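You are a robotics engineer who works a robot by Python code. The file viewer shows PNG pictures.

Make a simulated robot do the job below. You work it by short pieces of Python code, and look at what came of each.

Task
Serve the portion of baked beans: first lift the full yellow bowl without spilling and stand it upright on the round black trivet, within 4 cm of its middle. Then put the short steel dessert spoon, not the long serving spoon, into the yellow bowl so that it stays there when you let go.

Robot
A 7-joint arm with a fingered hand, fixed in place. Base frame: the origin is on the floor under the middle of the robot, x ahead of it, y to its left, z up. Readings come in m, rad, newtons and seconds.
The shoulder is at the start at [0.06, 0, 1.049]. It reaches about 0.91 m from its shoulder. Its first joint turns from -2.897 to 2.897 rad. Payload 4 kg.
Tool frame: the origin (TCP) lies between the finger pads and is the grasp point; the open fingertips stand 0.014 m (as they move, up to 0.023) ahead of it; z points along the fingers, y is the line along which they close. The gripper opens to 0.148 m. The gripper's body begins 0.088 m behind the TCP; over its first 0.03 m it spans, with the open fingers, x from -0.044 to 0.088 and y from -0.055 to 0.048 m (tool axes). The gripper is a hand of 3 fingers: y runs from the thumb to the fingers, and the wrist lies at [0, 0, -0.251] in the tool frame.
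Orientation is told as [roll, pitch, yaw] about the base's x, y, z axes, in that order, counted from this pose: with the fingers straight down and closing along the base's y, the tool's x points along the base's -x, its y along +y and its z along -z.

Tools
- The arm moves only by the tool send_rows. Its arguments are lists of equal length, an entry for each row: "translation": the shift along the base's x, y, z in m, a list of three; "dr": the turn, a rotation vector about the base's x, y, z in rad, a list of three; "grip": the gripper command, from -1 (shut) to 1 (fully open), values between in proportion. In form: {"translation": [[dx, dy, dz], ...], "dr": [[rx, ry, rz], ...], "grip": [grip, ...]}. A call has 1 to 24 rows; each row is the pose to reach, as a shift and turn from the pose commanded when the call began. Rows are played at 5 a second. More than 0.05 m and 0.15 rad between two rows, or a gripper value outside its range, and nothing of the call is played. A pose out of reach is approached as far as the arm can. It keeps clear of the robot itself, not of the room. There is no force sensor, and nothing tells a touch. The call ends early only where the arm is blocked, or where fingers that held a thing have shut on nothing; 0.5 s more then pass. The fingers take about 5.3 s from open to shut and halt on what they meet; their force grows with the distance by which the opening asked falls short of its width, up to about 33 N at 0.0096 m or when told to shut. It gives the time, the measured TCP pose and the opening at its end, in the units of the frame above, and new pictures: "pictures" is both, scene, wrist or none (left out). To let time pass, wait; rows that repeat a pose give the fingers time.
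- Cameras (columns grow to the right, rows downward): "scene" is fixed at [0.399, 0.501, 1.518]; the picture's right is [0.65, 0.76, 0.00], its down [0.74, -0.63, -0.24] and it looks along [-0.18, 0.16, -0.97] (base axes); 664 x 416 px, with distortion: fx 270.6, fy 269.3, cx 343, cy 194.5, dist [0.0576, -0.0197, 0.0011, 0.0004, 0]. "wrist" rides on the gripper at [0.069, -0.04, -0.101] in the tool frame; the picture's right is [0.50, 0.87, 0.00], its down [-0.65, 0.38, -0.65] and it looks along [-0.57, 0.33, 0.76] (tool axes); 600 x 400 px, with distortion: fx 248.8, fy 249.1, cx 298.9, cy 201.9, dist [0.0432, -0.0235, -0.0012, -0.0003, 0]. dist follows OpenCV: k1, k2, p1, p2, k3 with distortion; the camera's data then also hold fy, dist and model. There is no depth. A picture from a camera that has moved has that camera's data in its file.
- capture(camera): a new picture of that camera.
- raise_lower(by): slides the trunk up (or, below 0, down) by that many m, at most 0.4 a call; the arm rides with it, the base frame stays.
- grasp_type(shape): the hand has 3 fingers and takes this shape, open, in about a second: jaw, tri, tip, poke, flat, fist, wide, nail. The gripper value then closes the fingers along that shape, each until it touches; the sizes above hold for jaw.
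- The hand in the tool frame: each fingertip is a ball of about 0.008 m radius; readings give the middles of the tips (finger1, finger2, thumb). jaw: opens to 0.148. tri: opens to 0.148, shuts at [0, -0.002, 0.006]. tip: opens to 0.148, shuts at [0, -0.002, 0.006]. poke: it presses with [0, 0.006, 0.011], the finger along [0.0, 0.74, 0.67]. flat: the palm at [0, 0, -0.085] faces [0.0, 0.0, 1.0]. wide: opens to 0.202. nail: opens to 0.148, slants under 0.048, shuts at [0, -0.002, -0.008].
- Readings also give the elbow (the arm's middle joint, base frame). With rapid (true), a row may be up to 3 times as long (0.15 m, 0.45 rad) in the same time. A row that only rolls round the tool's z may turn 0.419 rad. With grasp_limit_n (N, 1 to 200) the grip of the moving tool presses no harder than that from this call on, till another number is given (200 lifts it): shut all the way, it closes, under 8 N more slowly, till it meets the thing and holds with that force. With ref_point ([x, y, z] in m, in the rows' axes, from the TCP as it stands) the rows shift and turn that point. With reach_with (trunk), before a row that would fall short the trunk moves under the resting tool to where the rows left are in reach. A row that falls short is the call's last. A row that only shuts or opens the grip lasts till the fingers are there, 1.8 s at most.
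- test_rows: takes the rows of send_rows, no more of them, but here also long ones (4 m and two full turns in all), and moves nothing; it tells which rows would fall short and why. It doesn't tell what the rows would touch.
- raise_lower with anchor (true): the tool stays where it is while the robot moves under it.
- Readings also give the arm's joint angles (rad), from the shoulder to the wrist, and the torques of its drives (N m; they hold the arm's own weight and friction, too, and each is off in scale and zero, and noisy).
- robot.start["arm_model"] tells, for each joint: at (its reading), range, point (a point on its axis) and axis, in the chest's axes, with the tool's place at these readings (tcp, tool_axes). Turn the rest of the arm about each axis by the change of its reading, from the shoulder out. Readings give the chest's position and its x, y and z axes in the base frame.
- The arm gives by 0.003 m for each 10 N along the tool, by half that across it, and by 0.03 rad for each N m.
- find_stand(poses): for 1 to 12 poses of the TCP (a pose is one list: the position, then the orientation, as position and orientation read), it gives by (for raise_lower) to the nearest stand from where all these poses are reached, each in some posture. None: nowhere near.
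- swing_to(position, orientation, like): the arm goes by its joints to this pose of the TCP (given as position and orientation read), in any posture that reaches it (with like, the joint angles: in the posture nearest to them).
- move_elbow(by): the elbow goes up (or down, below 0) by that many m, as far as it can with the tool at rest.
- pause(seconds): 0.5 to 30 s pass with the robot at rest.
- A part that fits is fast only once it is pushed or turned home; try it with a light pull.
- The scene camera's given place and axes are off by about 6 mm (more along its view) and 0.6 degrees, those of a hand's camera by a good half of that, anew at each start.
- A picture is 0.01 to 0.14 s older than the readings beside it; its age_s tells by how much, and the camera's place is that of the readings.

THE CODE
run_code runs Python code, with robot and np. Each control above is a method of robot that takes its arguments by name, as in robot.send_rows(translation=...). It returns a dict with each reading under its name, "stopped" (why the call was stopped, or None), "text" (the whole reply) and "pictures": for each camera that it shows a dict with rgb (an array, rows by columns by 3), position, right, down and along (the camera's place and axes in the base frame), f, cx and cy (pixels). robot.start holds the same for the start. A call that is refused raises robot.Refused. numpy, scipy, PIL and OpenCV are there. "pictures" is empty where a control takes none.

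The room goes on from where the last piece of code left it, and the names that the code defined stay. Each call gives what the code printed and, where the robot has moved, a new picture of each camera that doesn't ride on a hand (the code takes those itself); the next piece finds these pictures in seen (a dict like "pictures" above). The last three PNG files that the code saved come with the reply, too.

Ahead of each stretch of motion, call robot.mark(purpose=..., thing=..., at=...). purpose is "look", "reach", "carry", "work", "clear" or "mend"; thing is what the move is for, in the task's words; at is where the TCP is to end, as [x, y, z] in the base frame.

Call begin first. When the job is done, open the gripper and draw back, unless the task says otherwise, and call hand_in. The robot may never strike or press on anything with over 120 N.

Request:
begin()

```text
The code runs in /workdir/runs/start0.
time_s: 0.0
position: [-0.0807, 0.4101, 1.0912]
orientation: [-0.001, 0.0, 0.0]
opening: 0.148
shape: jaw
fingertips: [[0.0705, 0.0403, 0.0055], [-0.0715, 0.0417, 0.0061], [-0.0002, -0.0816, 0.0062]]
joint angles: [-1.749, 0.223, 0.183, 1.546, -0.042, 1.375, 0.365]
joint torques: [0.07, -10.97, 0.72, -5.51, -0.06, 0.12, -0.04]
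elbow: [0.0329, 0.1089, 1.3714]
trunk travel left (down, up): [-0.484, 0.106]
chest position: [-0.0003, 0.001, 1.0488]
chest axes: [[1.0, 0.0004, 0.0001], [-0.0004, 1.0, -0.0002], [-0.0001, 0.0002, 1.0]]
at 0 s; pictures: scene
```

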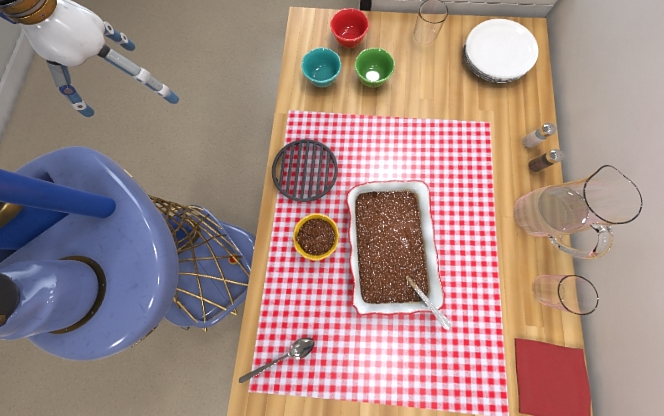

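```python
import cv2
from PIL import Image
print(robot.start.keys())
print(robot.start['text'])
print(robot.start['arm_model'])
s=robot.capture(camera='scene'); w=robot.capture(camera='wrist')
S=s['pictures']['scene']; W=w['pictures']['wrist']
print({k:v for k,v in S.items() if k!='rgb'})
print({k:v for k,v in W.items() if k!='rgb'})
Image.fromarray(S['rgb']).resize((1992,1248),Image.LANCZOS).save('s.png')
Image.fromarray(W['rgb']).resize((1200,800),Image.LANCZOS).save('w.png')
```

```text
dict_keys(['stopped', 'text', 'time_s', 'position', 'orientation', 'opening', 'shape', 'fingertips', 'joint angles', 'joint torques', 'elbow', 'trunk travel left (down, up)', 'chest position', 'chest axes', 'pictures', 'arm_model'])
time_s: 0.0
position: [-0.0807, 0.4101, 1.0912]
orientation: [-0.001, 0.0, 0.0]
opening: 0.148
shape: jaw
fingertips: [[0.0705, 0.0403, 0.0055], [-0.0715, 0.0417, 0.0061], [-0.0002, -0.0816, 0.0062]]
joint angles: [-1.749, 0.223, 0.183, 1.546, -0.042, 1.375, 0.365]
joint torques: [0.07, -10.97, 0.72, -5.51, -0.06, 0.12, -0.04]
elbow: [0.0329, 0.1089, 1.3714]
trunk travel left (down, up): [-0.484, 0.106]
chest position: [-0.0003, 0.001, 1.0488]
chest axes: [[1.0, 0.0004, 0.0001], [-0.0004, 1.0, -0.0002], [-0.0001, 0.0002, 1.0]]
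{'at': [-1.7483, 0.2234, 0.18378, 1.54636, -0.04119, 1.37549, 0.36442], 'range': [[-2.86234, 2.86234], [-1.46608, 2.05949], [-2.56563, 2.56563], [0.03491, 2.56563], [-2.86234, 2.86234], [-2.00713, 2.00713], [-3.00197, 3.00197]], 'point': [[0.0601, -0.0001, -0.1617], [0.0601, -0.0002, 0.0002], [0.0561, 0.0218, 0.0987], [0.0342, 0.1064, 0.3205], [-0.0031, 0.2084, 0.3362], [-0.0801, 0.41, 0.2936], [-0.0801, 0.41, 0.2236]], 'axis': [[-0.0001, 0.0002, -1.0], [-0.9843, -0.1766, 0.0001], [-0.039, 0.2179, 0.9752], [-0.9362, -0.3491, 0.0405], [-0.3501, 0.9165, -0.1938], [-0.9342, -0.3568, 0.0001], [-0.0002, 0.0002, -1.0]], 'slides': [False, False, False, False, False, False, False], 'tcp': [-0.0802, 0.41, 0.0429], 'tool_axes': [[-1.0, -0.0005, 0.0002], [-0.0005, 1.0, 0.0002], [-0.0002, 0.0002, -1.0]]}
{'position': array([0.399, 0.501, 1.518]), 'right': array([0.6483, 0.7614, 0.    ]), 'down': array([ 0.7392, -0.6293, -0.24  ]), 'along': array([-0.1827,  0.1556, -0.9708]), 'f': 270.6, 'cx': 343.0, 'cy': 194.5, 'fy': 269.3, 'dist': array([ 0.0576, -0.0197,  0.0011,  0.0004,  0.    ]), 'model': 'radial', 'age_s': 0.077}
{'position': array([-0.15  ,  0.3704,  1.1929]), 'right': array([-0.5009,  0.8656, -0.0017]), 'down': array([0.6548, 0.3802, 0.6532]), 'along': array([ 0.5661,  0.326 , -0.7572]), 'f': 248.8, 'cx': 298.9, 'cy': 201.9, 'fy': 249.1, 'dist': array([ 0.0432, -0.0235, -0.0012, -0.0003,  0.    ]), 'model': 'radial', 'age_s': 0.101}
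at 0 s; pictures: s.png, w.png
```

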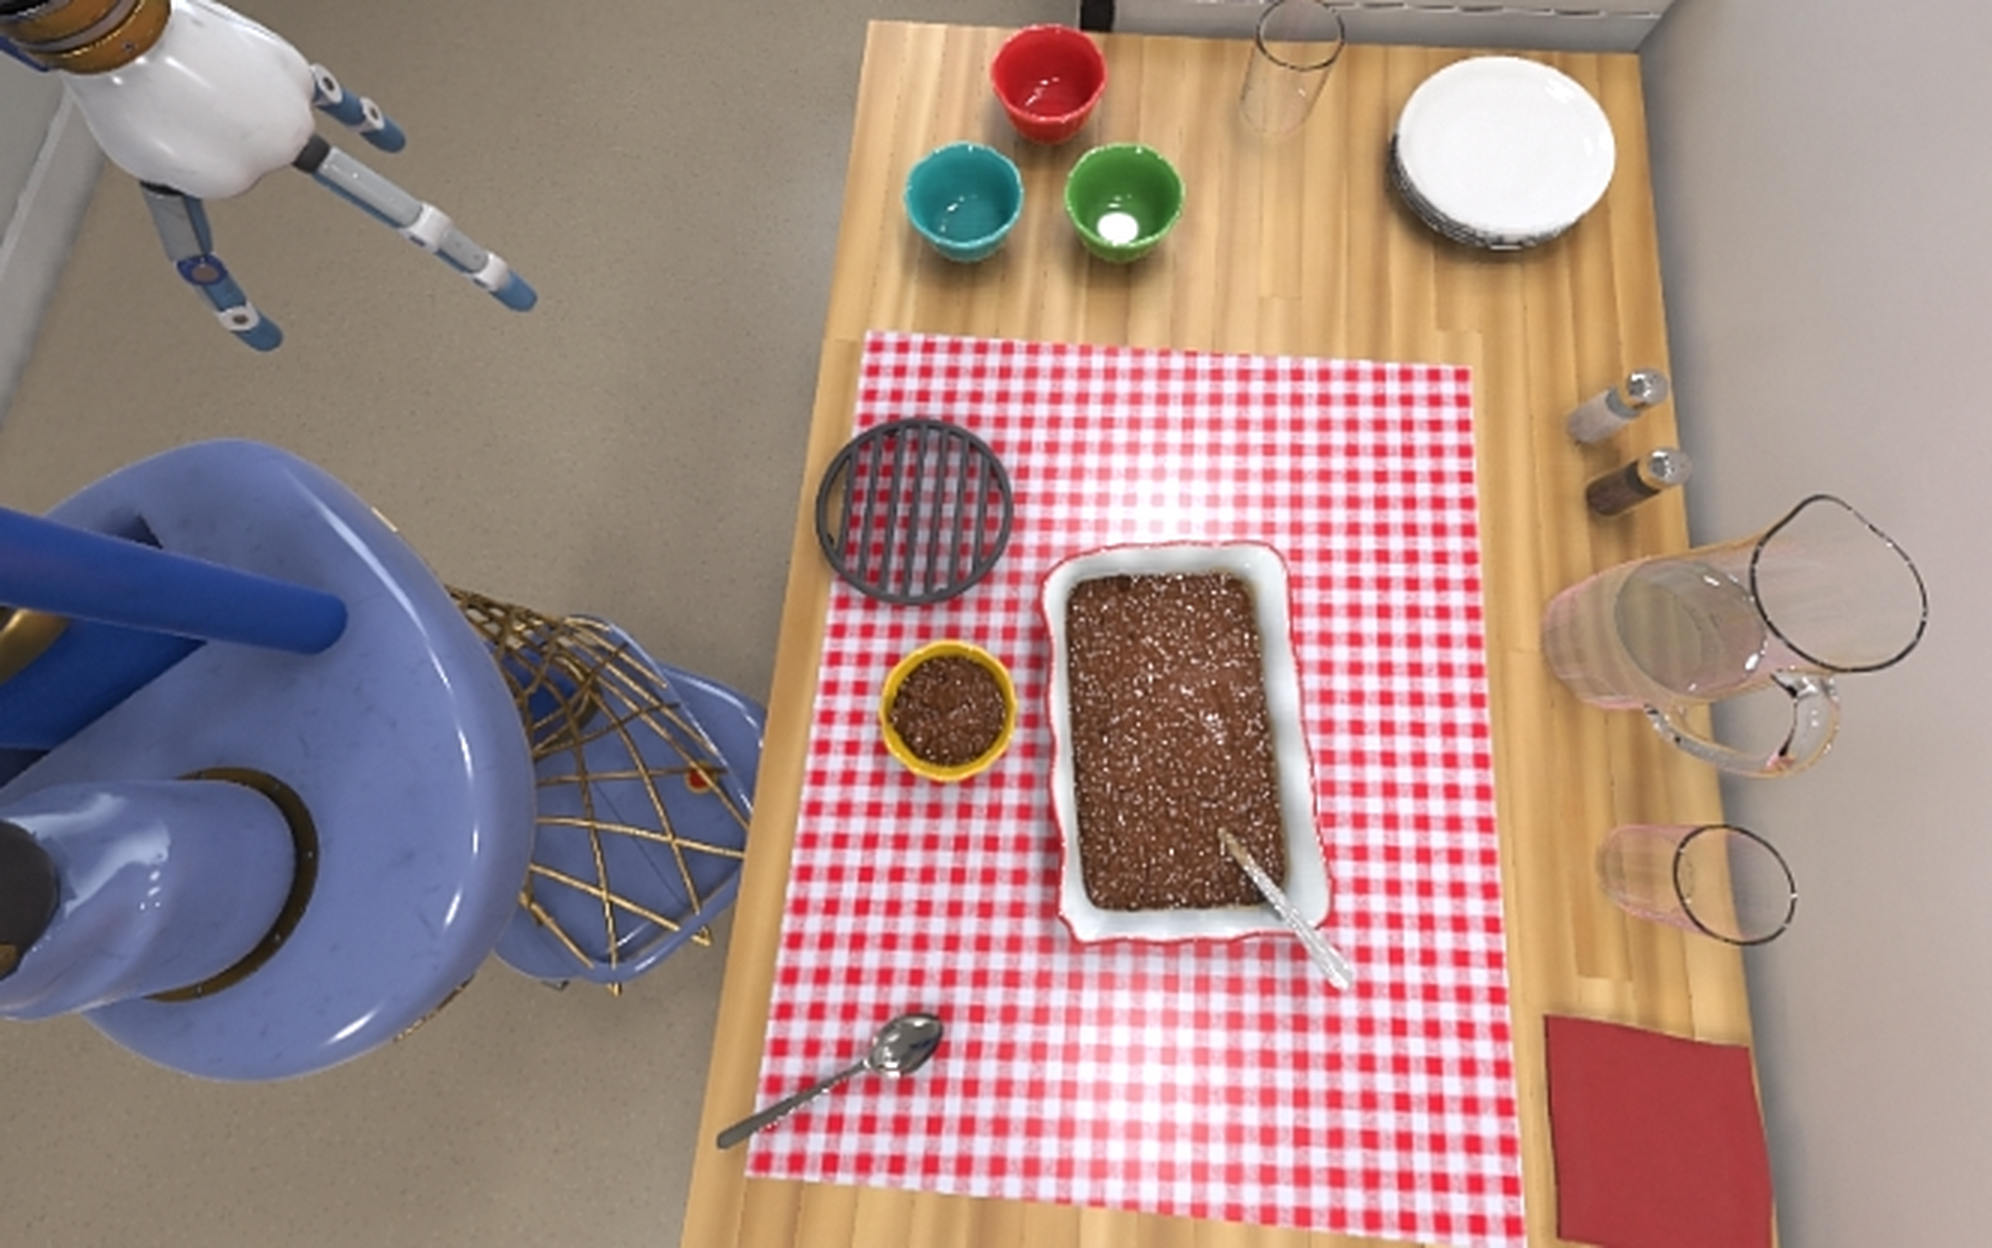

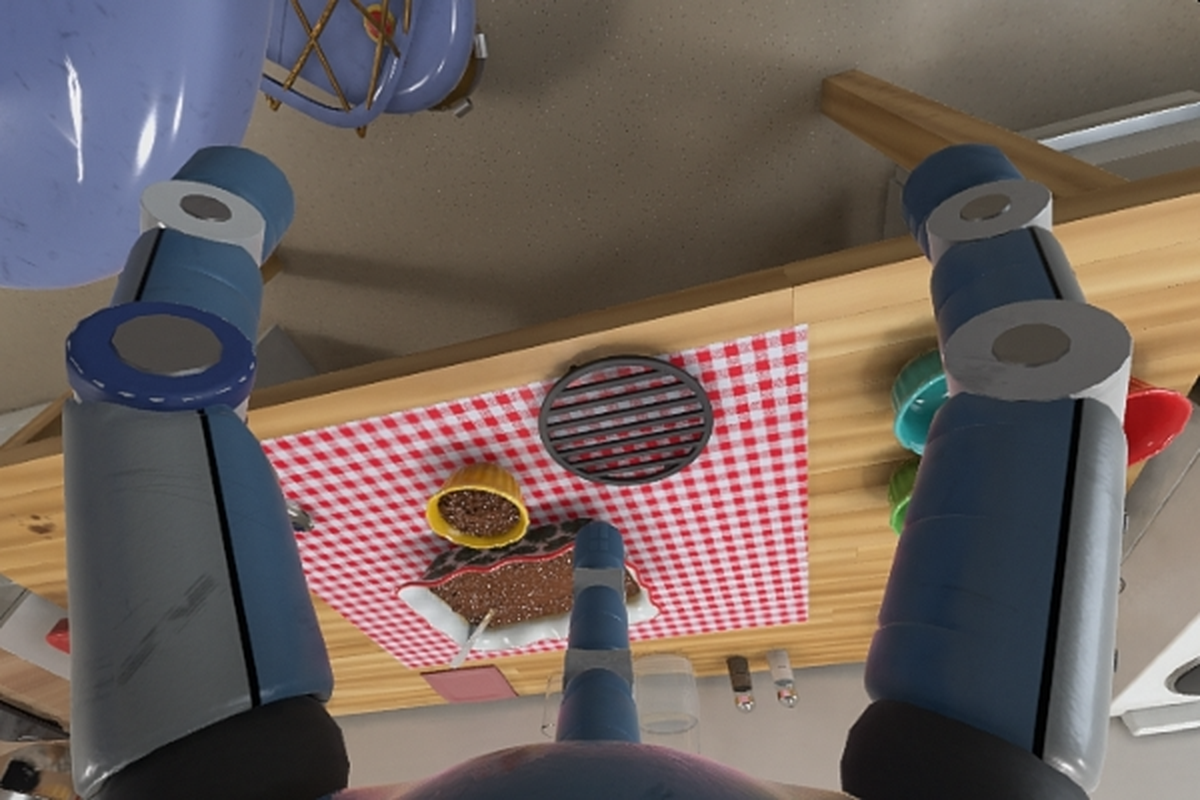

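```python
from scipy.spatial.transform import Rotation as Rot
from scipy.optimize import least_squares
def K(c): return np.array([[c['f'],0,c['cx']],[0,c['fy'],c['cy']],[0,0,1]])
def Rc(c): return np.array([c['right'],c['down'],c['along']])
def ray(c,u,v):
    p=cv2.undistortPointsIter(np.array([[[u,v]]],float),K(c),np.array(c['dist']),None,None,(3,100,1e-9))[0,0]
    d=Rc(c).T@np.array([p[0],p[1],1]); return d/np.linalg.norm(d)
def onz(c,u,v,z):
    d=ray(c,u,v); return c['position']+d*(z-c['position'][2])/d[2]
def proj(c,P):
    P=np.atleast_2d(np.array(P,float)); q=(P-c['position'])@Rc(c).T
    return cv2.projectPoints(q,np.zeros(3),np.zeros(3),K(c),np.array(c['dist']))[0][:,0]
def tri(obs):
    A=np.zeros((3,3));b=np.zeros(3)
    for c,u,v in obs:
        d=ray(c,u,v);M=np.eye(3)-np.outer(d,d);A+=M;b+=M@c['position']
    P=np.linalg.solve(A,b)
    return P,[np.round(proj(c,P)[0]-[u,v],1) for c,u,v in obs]
def crop(c,x0,y0,x1,y1,k,name,pts=None):
    im=np.array(Image.fromarray(c['rgb'][y0:y1,x0:x1]).resize(((x1-x0)*k,(y1-y0)*k),Image.BICUBIC))
    for x in range((x0//10+1)*10,x1,10):
        X=int((x-x0+.5)*k); cv2.line(im,(X,0),(X,8),(0,255,0),1)
        if x%20==0 or k>7: cv2.putText(im,str(x),(X-14,22),0,.45,(0,255,0),1)
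    for y in range((y0//10+1)*10,y1,10):
        Y=int((y-y0+.5)*k); cv2.line(im,(0,Y),(8,Y),(0,255,0),1)
        if y%20==0 or k>7: cv2.putText(im,str(y),(10,Y+4),0,.45,(0,255,0),1)
    if pts is not None:
        for p in pts: cv2.circle(im,(int((p[0]-x0+.5)*k),int((p[1]-y0+.5)*k)),2,(0,255,255),-1)
    Image.fromarray(im).save(name)
S0,W0=S,W
crop(S0,260,100,370,275,7,'a.png'); crop(W0,190,150,420,350,6,'b.png'); crop(S0,225,320,335,410,10,'c.png')
f=lambda x,k:(x+.5)/k-.5
print(tri([(S0,f(866,3),f(331,3)),(W0,f(807,2),f(324,2))]))
print(tri([(S0,f(1471,3),f(367,3)),(W0,f(808,2),f(621,2))]))
print(tri([(S0,f(914,3),f(511,3)),(W0,f(627,2),f(423,2))]))
print(tri([(S0,f(948,3),f(711,3)),(W0,f(478,2),f(517,2))]))
```

```text
(array([-0.03520695,  0.65857104,  0.79927848]), [array([-0.2,  0.8]), array([1.3, 0.3])])
(array([0.37477708, 1.07253496, 0.80218258]), [array([-0.4,  1.1]), array([0.9, 0.5])])
(array([0.1440152 , 0.57692087, 0.80895045]), [array([-0.3,  0.6]), array([0.9, 0.3])])
(array([0.31236701, 0.48571372, 0.85470224]), [array([-0.6,  0.9]), array([1.1, 0.2])])
at 0 s; pictures: a.png, b.png, c.png
```

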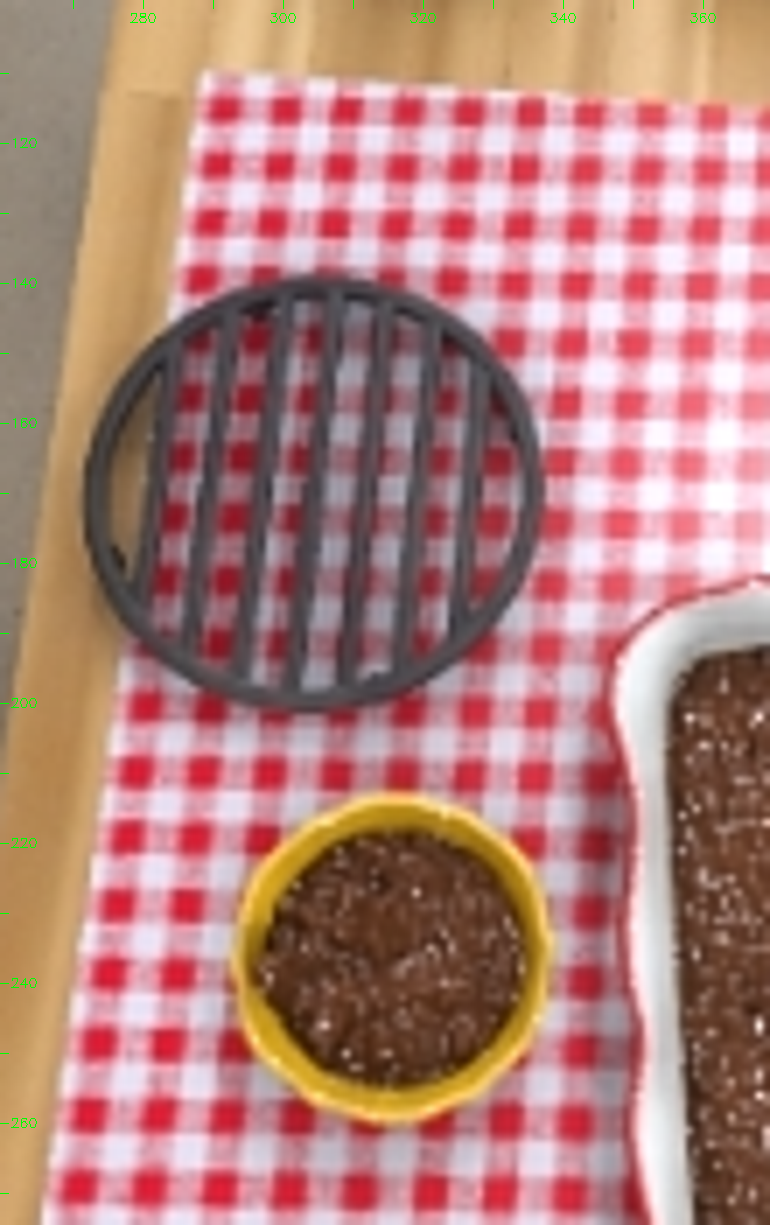

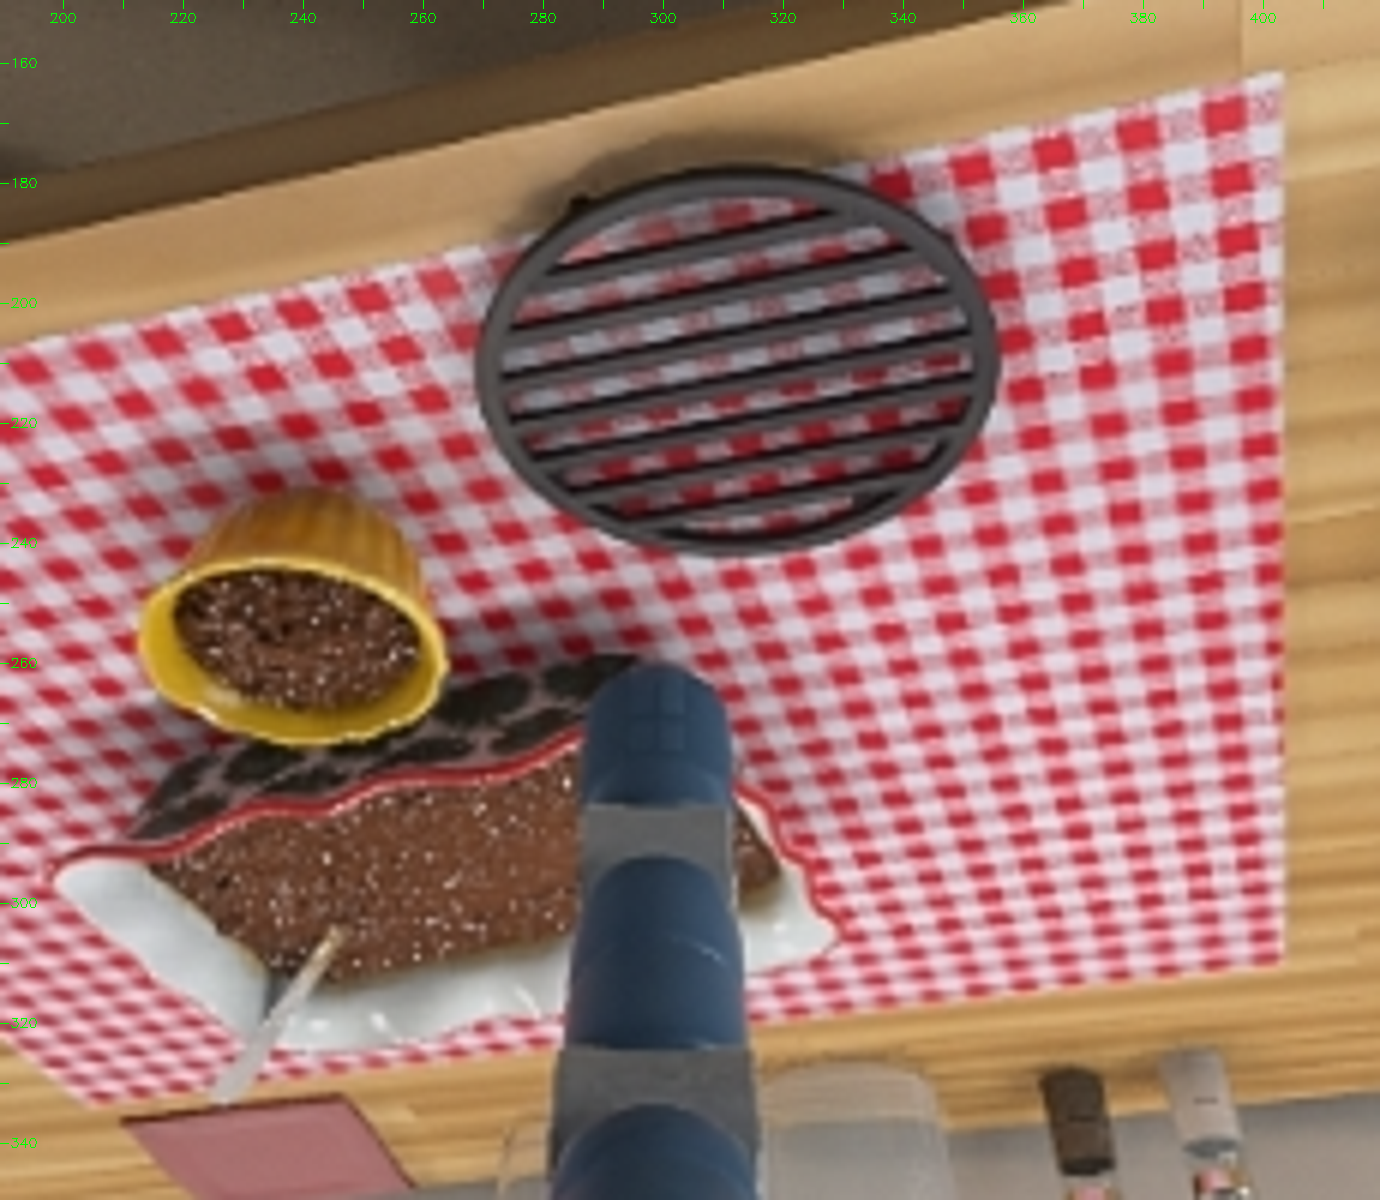

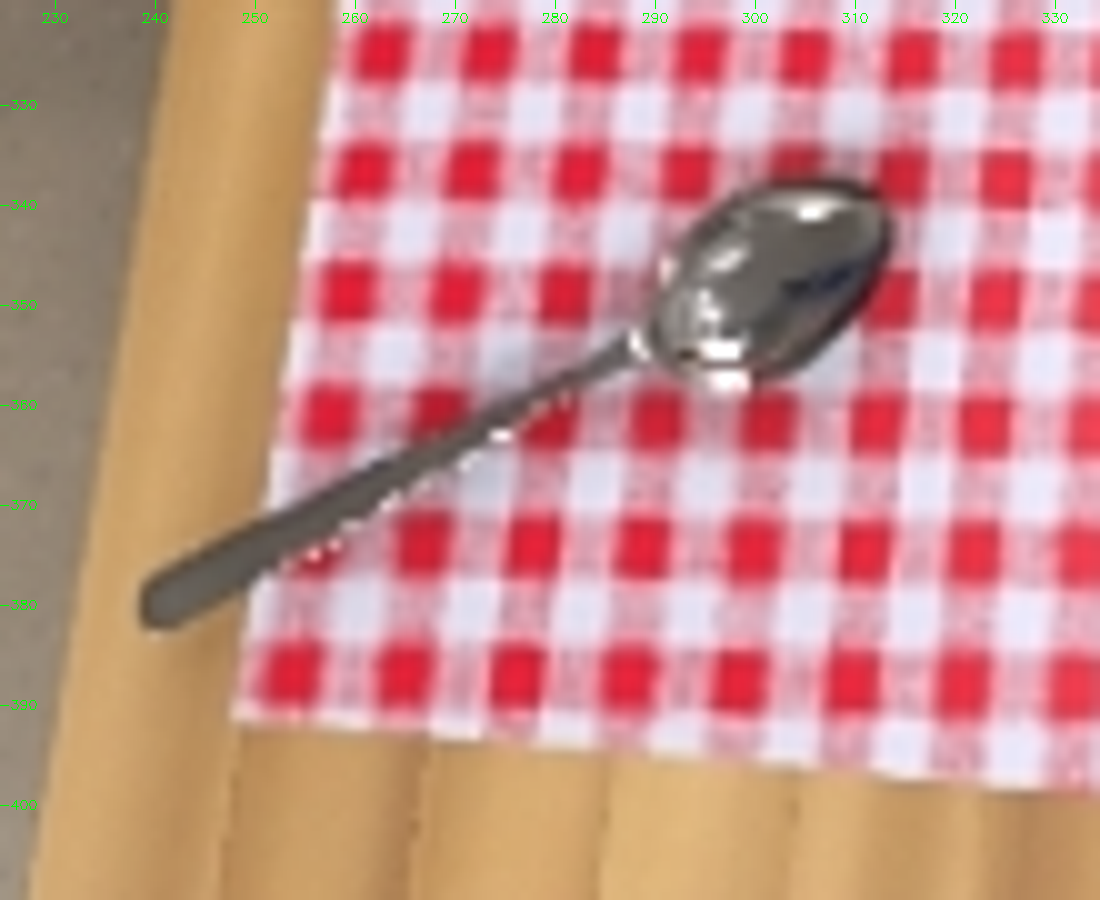

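```python
def cp(pts,x0,y0,k): return [((x+.5)/k-.5+x0,(y+.5)/k-.5+y0) for x,y in pts]
def fitcirc(views,x0):
    def res(x):
        return [np.linalg.norm(onz(c,u,v,x[2])[:2]-x[:2])-x[3] for c,pts in views for u,v in pts]
    r=least_squares(res,x0); return r.x,np.std(r.fun)
rimS=cp([(395,793),(470,812),(525,860),(553,945),(530,1040),(470,1102),(390,1124),(310,1100),(255,1040),(231,960),(250,880),(310,815)],260,100,7)
rimW=cp([(139,635),(155,592),(200,566),(270,557),(340,567),(405,598),(440,635),(448,665),(425,712),(370,740),(300,746),(230,730),(165,692)],190,150,6)
print('rim',fitcirc([(S0,rimS),(W0,rimW)],[.31,.48,.86,.055]))
trS=cp([(325,276),(450,315),(520,390),(545,485),(510,600),(420,685),(305,712),(190,680),(110,595),(83,500),(115,390),(200,308)],260,100,7)
trW=cp([(475,375),(510,280),(610,203),(760,172),(890,198),(970,270),(999,360),(960,465),(860,535),(740,557),(610,532),(515,465)],190,150,6)
print('triv',fitcirc([(S0,trS),(W0,trW)],[.14,.57,.81,.085]))
for n,p in zip(['tip','neck','end'],cp([(885,205),(635,345),(145,612)],225,320,10)): print(n,onz(S0,*p,.805))
for p in [(347,197),(349.5,220),(349.5,240),(351,265),(353,303),(358,313),(441,308),(427,183)]: print(p,onz(S0,*p,.865))
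print(tri([(S0,358,313),(W0,198.5,295)]))
print(tri([(S0,449,328),(W0,227,332)]))
print('edge',onz(S0,f(870,3),f(21,3),.8),onz(S0,f(681,3),f(1245,3),.8))
R0=np.diag([-1.,1,-1])
def Rof(o): return Rot.from_euler('xyz',o).as_matrix()@R0
st=robot.start
tips=np.array(st['position'])+np.array(st['fingertips'])@Rof(st['orientation']).T
crop(S0,0,0,200,130,7,'a.png',proj(S0,tips))
crop(W0,0,0,600,400,2,'b.png',proj(W0,tips))
crop(S0,290,0,410,100,10,'c.png')
```

```text
rim (array([0.31124768, 0.48636259, 0.8576876 , 0.05631606]), np.float64(0.002438765474275932))
triv (array([0.14530566, 0.57730313, 0.81571307, 0.09017558]), np.float64(0.0022138662279611847))
tip [0.48954953 0.33101154 0.805     ]
neck [0.47427104 0.26890566 0.805     ]
end [0.4441274  0.15343962 0.805     ]
(347, 197) [0.28742558 0.60905589 0.865     ]
(349.5, 220) [0.33510758 0.57614988 0.865     ]
(349.5, 240) [0.3715228  0.54475189 0.865     ]
(351, 265) [0.41730264 0.50986243 0.865     ]
(353, 303) [0.4821677  0.45961615 0.865     ]
(358, 313) [0.50483155 0.45459938 0.865     ]
(441, 308) [0.61522724 0.60232378 0.865     ]
(427, 183) [0.38944079 0.78475361 0.865     ]
(array([0.50648929, 0.45165185, 0.85753123]), [array([-0.7,  0.9]), array([1. , 0.1])])
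(array([0.65190267, 0.58337608, 0.87201837]), [array([-0.5,  0.9]), array([0.7, 0.1])])
edge [-0.32397394  0.89102919  0.8       ] [0.48016806 0.09402143 0.8       ]
at 0 s; pictures: a.png, b.png, c.png
```

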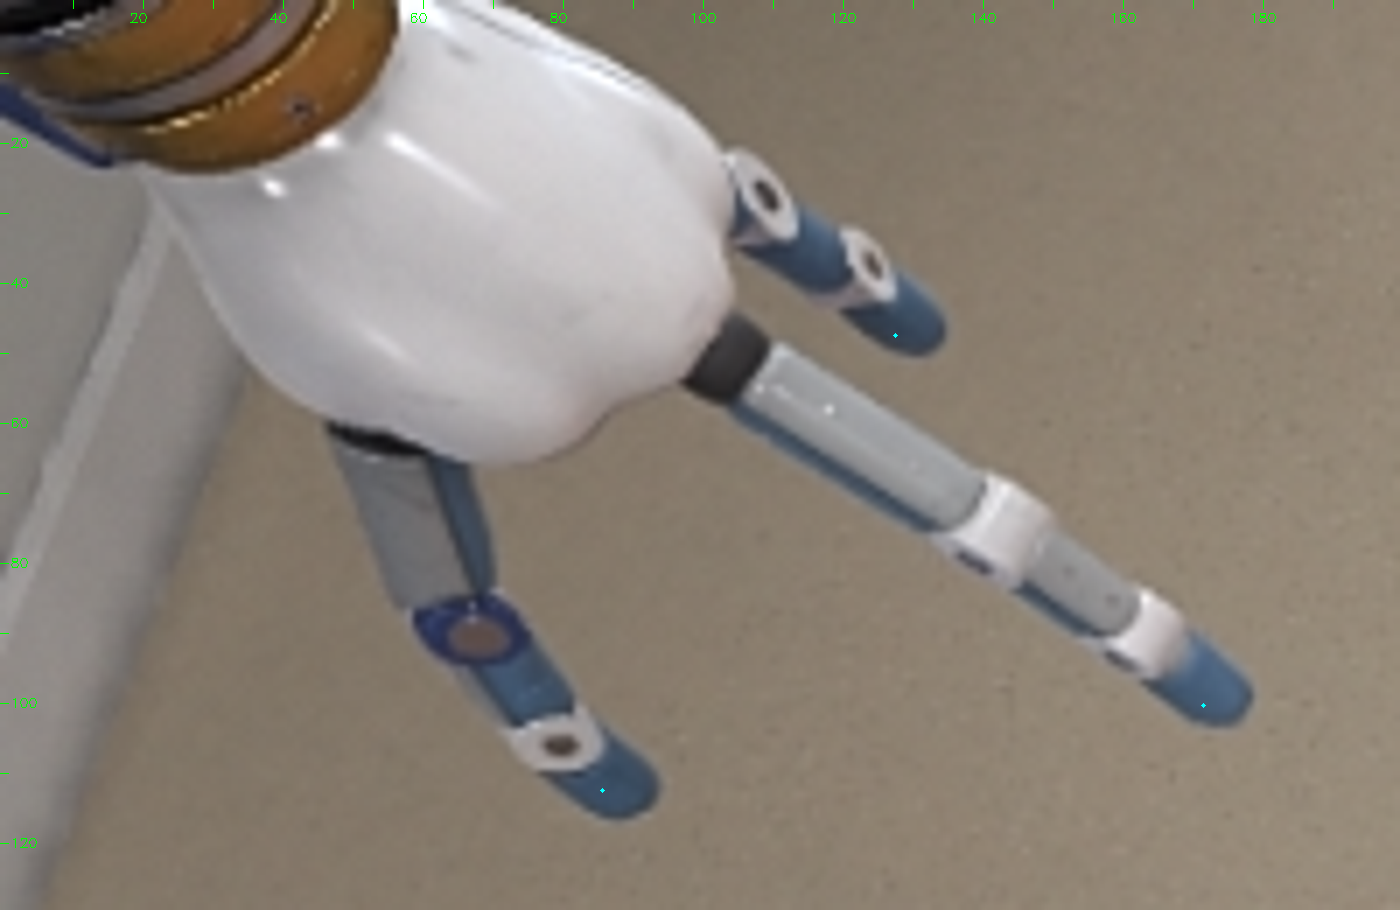

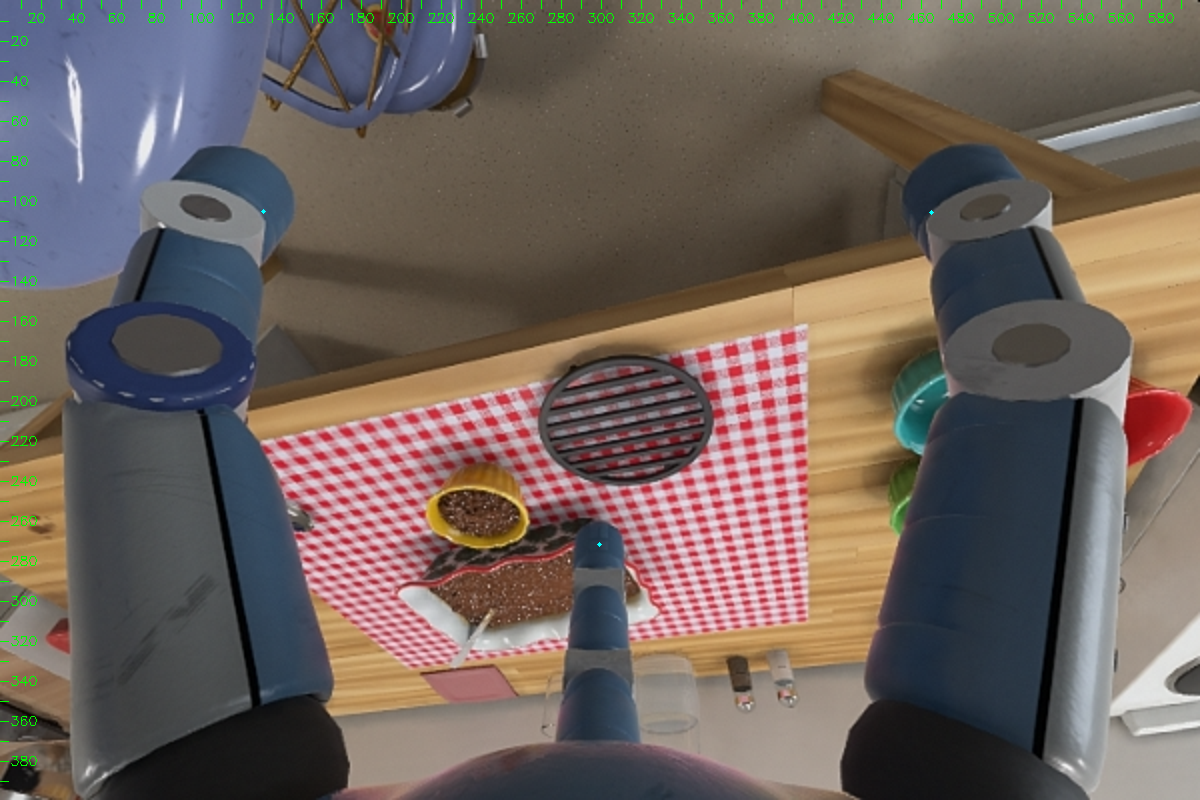

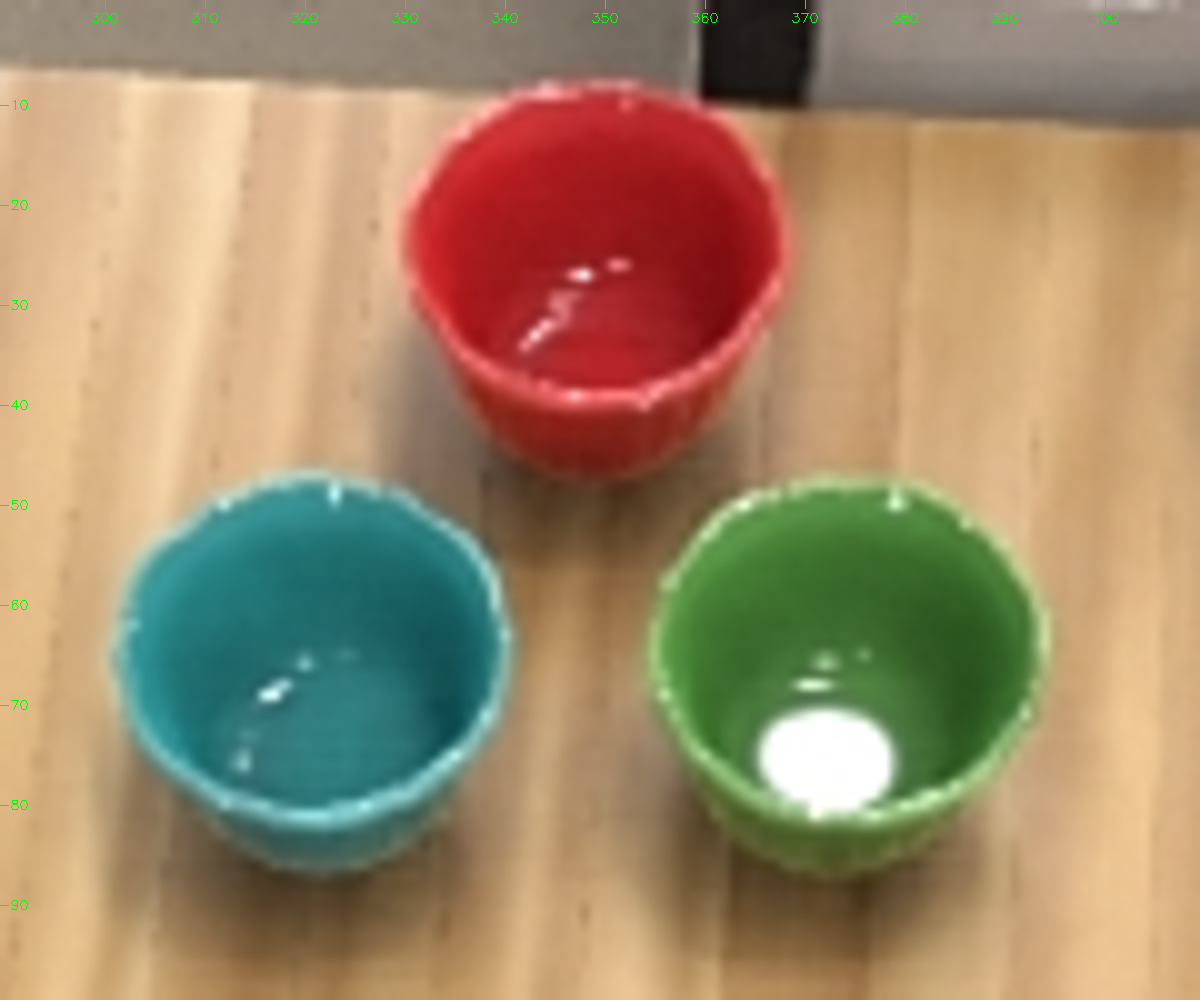

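```python
cmdP=np.array(robot.start['position'],float); cmdR=Rof([0,0,0]); cmdG=1.0
def ease(t): return t*t*(3-2*t)
def rows(Ps,Rs,Gs):
    return dict(translation=[(np.array(p)-cmdP).tolist() for p in Ps],dr=[Rot.from_matrix(R@cmdR.T).as_rotvec().tolist() for R in Rs],grip=[float(g) for g in Gs])
def play(Ps,Rs,Gs,**kw):
    global cmdP,cmdR,cmdG,last
    r=robot.send_rows(**rows(Ps,Rs,Gs),**kw); last=r
    cmdP=np.array(Ps[-1],float);cmdR=Rs[-1];cmdG=Gs[-1]
    if r['stopped']: print('STOPPED',r['stopped']); cmdP=np.array(r['position']);cmdR=Rof(r['orientation'])
    print(r['text']); return r
def bez(C,t):
    C=[np.array(c,float) for c in C]
    while len(C)>1: C=[a*(1-t)+b*t for a,b in zip(C,C[1:])]
    return C[0]
def path(via,R=None,g=None,n=10):
    R=cmdR if R is None else R; g=cmdG if g is None else g
    rv=Rot.from_matrix(R@cmdR.T).as_rotvec()
    ts=[ease((i+1)/n) for i in range(n)]
    return [bez([cmdP]+list(via),t) for t in ts],[Rot.from_rotvec(rv*t).as_matrix()@cmdR for t in ts],[cmdG+(g-cmdG)*t for t in ts]
yawB=-0.716
pp=path([[0.25,0.475,1.06],[0.311,0.486,0.93]],Rof([0,0,yawB]),n=16)
print(np.linalg.norm(np.diff(pp[0],axis=0),axis=1).max())
print(robot.test_rows(**rows(*pp))['text'])
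print(robot.find_stand(poses=[[.311,.486,.83,0,0,yawB],[.145,.577,.85,0,0,yawB],[.46,.21,.81,0,0,-1.82],[.46,.21,.81,0,0,1.32]])['text'])
```

```text
0.045280357949427356
every row is in reach
fingertips at the last pose, as now bent (base frame): [[0.285, 0.564, 0.924], [0.392, 0.47, 0.924], [0.258, 0.424, 0.924]]
by: 0.0
at 0 s; pictures: scene
```

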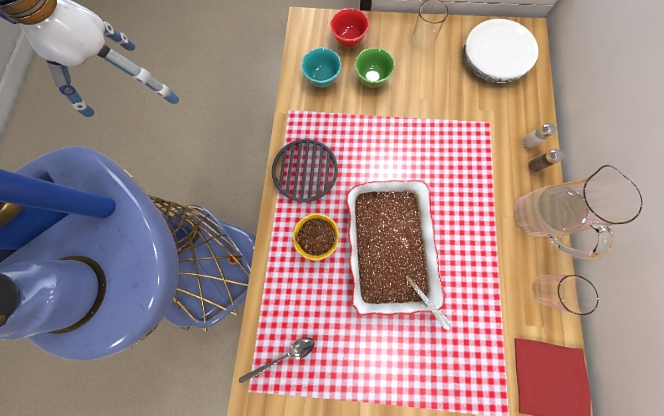

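```python
robot.mark(purpose='reach',thing='yellow bowl',at=[0.311,0.486,0.838])
r=play(*pp,pictures='both')
W1=r['pictures']['wrist'];S1=r['pictures']['scene'];r1=r
crop(W1,0,0,600,400,3,'w.png')
```

```text
time_s: 3.6
position: [0.3116, 0.4866, 0.9288]
orientation: [-0.003, -0.002, -0.717]
opening: 0.148
shape: jaw
fingertips: [[0.0705, 0.0403, 0.0055], [-0.0715, 0.0417, 0.0061], [-0.0002, -0.0816, 0.0062]]
joint angles: [-1.18, 0.688, -0.138, 1.332, 0.094, 1.133, 0.178]
joint torques: [0.25, -16.99, -0.2, -5.29, -0.11, 0.07, -0.09]
elbow: [0.1581, 0.2215, 1.2864]
joints allow a turn about the tool's z of: [3.316, -3.665]
trunk travel left (down, up): [-0.484, 0.106]
chest position: [0.0006, 0.0003, 1.0476]
chest axes: [[1.0, 0.0, -0.0001], [0.0, 1.0, -0.0003], [0.0001, 0.0003, 1.0]]
at 4 s; pictures: scene, w.png
```

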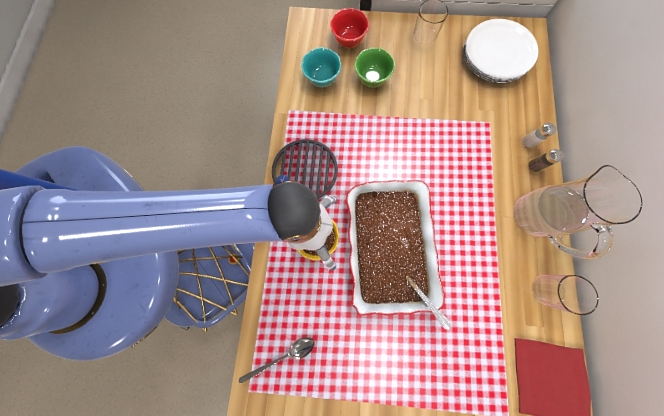

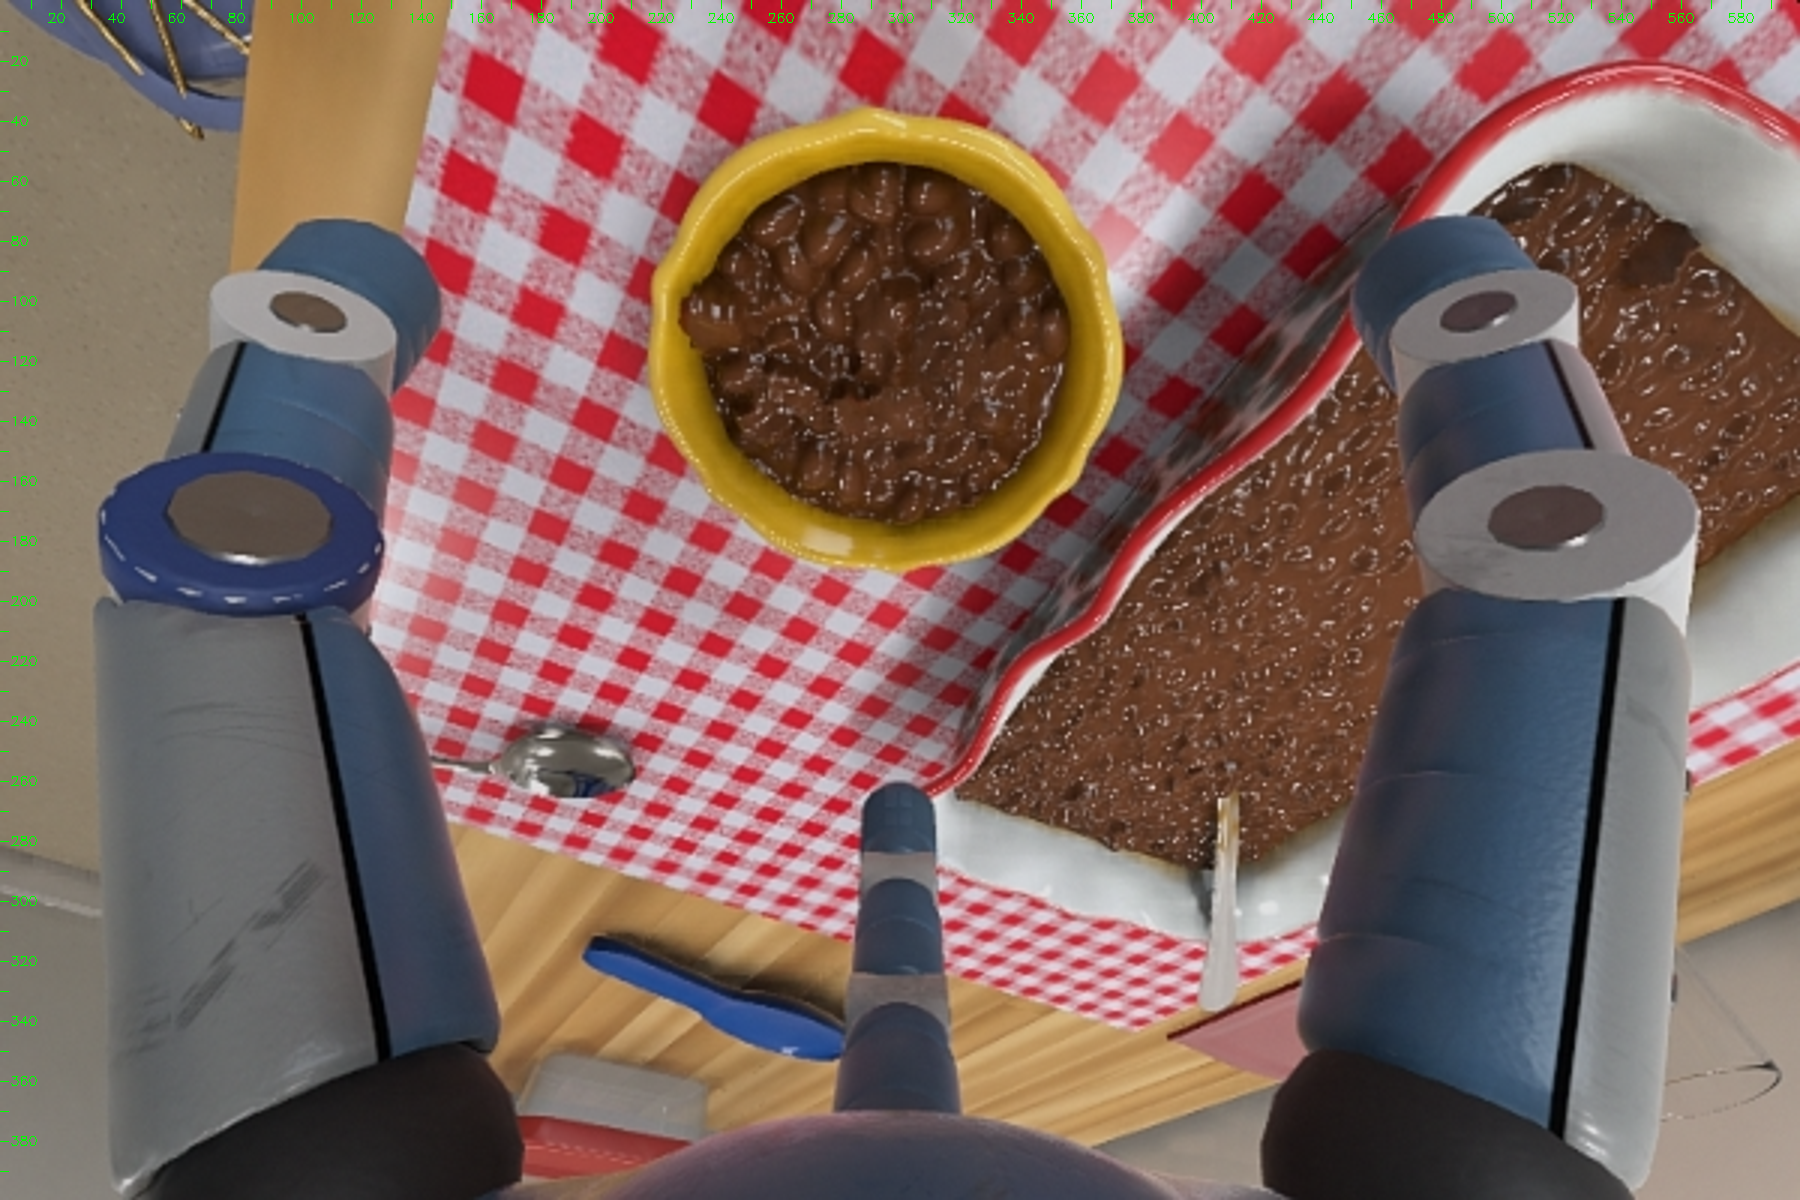

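```python
from scipy import ndimage as ndi
c0=np.array([-0.0352,0.6586]); ea=np.array([0.41,0.414]); ea/=np.linalg.norm(ea); eb=np.array([ea[1],-ea[0]])
def ortho(c,z,res=.001,a=(-.05,.63),b=(-.05,.78)):
    A,B=np.meshgrid(np.arange(*a,res),np.arange(*b,res))
    P=np.c_[c0+A.reshape(-1,1)*ea+B.reshape(-1,1)*eb,np.full(A.size,z)]
    q=(P-c['position'])@Rc(c).T
    x=q[:,0]/q[:,2];y=q[:,1]/q[:,2];r2=x*x+y*y;k1,k2,p1,p2,_=c['dist']
    d=1+k1*r2+k2*r2*r2
    u=c['f']*(x*d+2*p1*x*y+p2*(r2+2*x*x))+c['cx'];v=c['fy']*(y*d+p1*(r2+2*y*y)+2*p2*x*y)+c['cy']
    bad=(q[:,2]<=0)|(r2>2.6);u[bad]=-10
    return cv2.remap(c['rgb'],u.reshape(A.shape).astype('f'),v.reshape(A.shape).astype('f'),cv2.INTER_CUBIC)
Image.fromarray(np.hstack([ortho(c,.8) for c in (S0,W0,W1)])).save('a.png')
rimW1=cp([(872,108),(960,120),(1025,150),(1090,232),(1123,345),(1080,472),(1015,535),(905,570),(790,555),(712,495),(660,410),(652,295),(683,215),(735,155),(800,124)],0,0,3)
print(fitcirc([(S0,rimS),(W0,rimW),(W1,rimW1)],[.31,.48,.86,.055]))
print(fitcirc([(W0,rimW),(W1,rimW1)],[.31,.48,.86,.055]))
print(fitcirc([(S0,rimS),(W1,rimW1)],[.31,.48,.86,.055]))
```

```text
(array([0.31099377, 0.4854954 , 0.85807161, 0.05628118]), np.float64(0.0020955404388968155))
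(array([0.31123034, 0.48357528, 0.85805671, 0.05637658]), np.float64(0.0006373228093028482))
(array([0.31041742, 0.48683613, 0.8601466 , 0.05579257]), np.float64(0.001991591648701123))
at 4 s; pictures: none, as the robot has not moved
```

View /workdir/runs/start0/a.png

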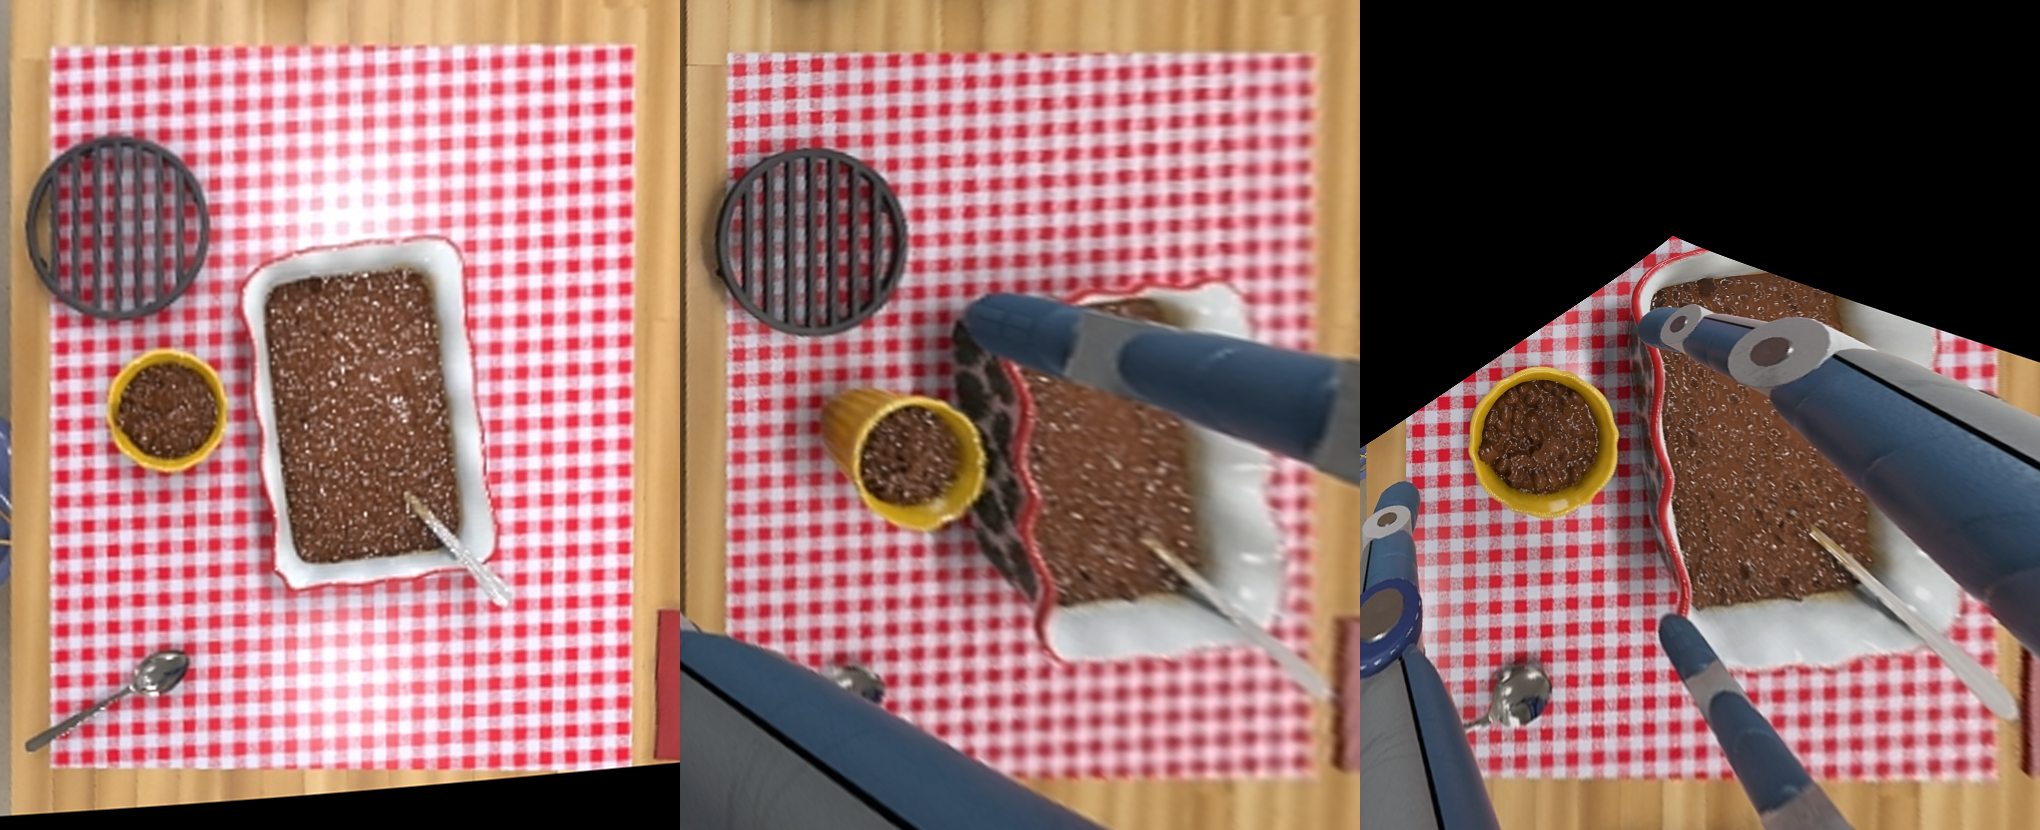

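```python
def toolcam(c,r):
    R=Rof(r['orientation']);p=np.array(r['position'])
    d=dict(c);d['position']=R.T@(c['position']-p)
    for k in('right','down','along'): d[k]=R.T@c[k]
    return d
T=toolcam(W1,r1)
for n,p in zip(['dip','pip'],cp([(308,312),(249,517)],0,0,3)):
    d=ray(T,*p)
    for x in(.009,.012): print(n,T['position']+d*(x-T['position'][0])/d[0])
def circ(c,z,r,n=60):
    a=np.linspace(0,2*np.pi,n,endpoint=False);return np.c_[c[0]+r*np.cos(a),c[1]+r*np.sin(a),np.full(n,z)]
bc=np.array([.3112,.4836])
crop(W0,200,220,280,285,14,'b.png',proj(W0,np.vstack([circ(bc,.858,.0564),circ(bc,.832,.046),circ(bc,.80,.03)])))
for z in (.81,.815,.82):
    P=np.array([onz(W0,u,v,z) for u,v in trW]); q=least_squares(lambda x:np.linalg.norm(P[:,:2]-x[:2],axis=1)-x[2],[.14,.57,.09]).x
    P=np.array([onz(S0,u,v,z) for u,v in trS]); q2=least_squares(lambda x:np.linalg.norm(P[:,:2]-x[:2],axis=1)-x[2],[.14,.57,.09]).x
    print(z,q,q2,q-q2)
print(onz(W0,*cp([(1283,72)],190,150,6)[0],.8)-onz(S0,*cp([(201,71)],260,100,7)[0],.8))
```

```text
dip [ 0.009      -0.08087953 -0.01526346]
dip [ 0.012      -0.07879207 -0.01957086]
pip [ 0.009      -0.06883139 -0.04700244]
pip [ 0.012      -0.06734557 -0.04972491]
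0.81 [0.15068598 0.57768285 0.09204247] [0.14224723 0.58061597 0.09039914] [ 0.00843875 -0.00293312  0.00164333]
0.815 [0.14675955 0.5749761  0.09084056] [0.14406045 0.58005371 0.08976073] [ 0.0026991  -0.00507761  0.00107983]
0.82 [0.14283312 0.57226935 0.08963865] [0.14587368 0.57949145 0.08912232] [-0.00304056 -0.0072221   0.00051633]
[ 0.00215299 -0.0054818   0.        ]
at 4 s; pictures: b.png
```

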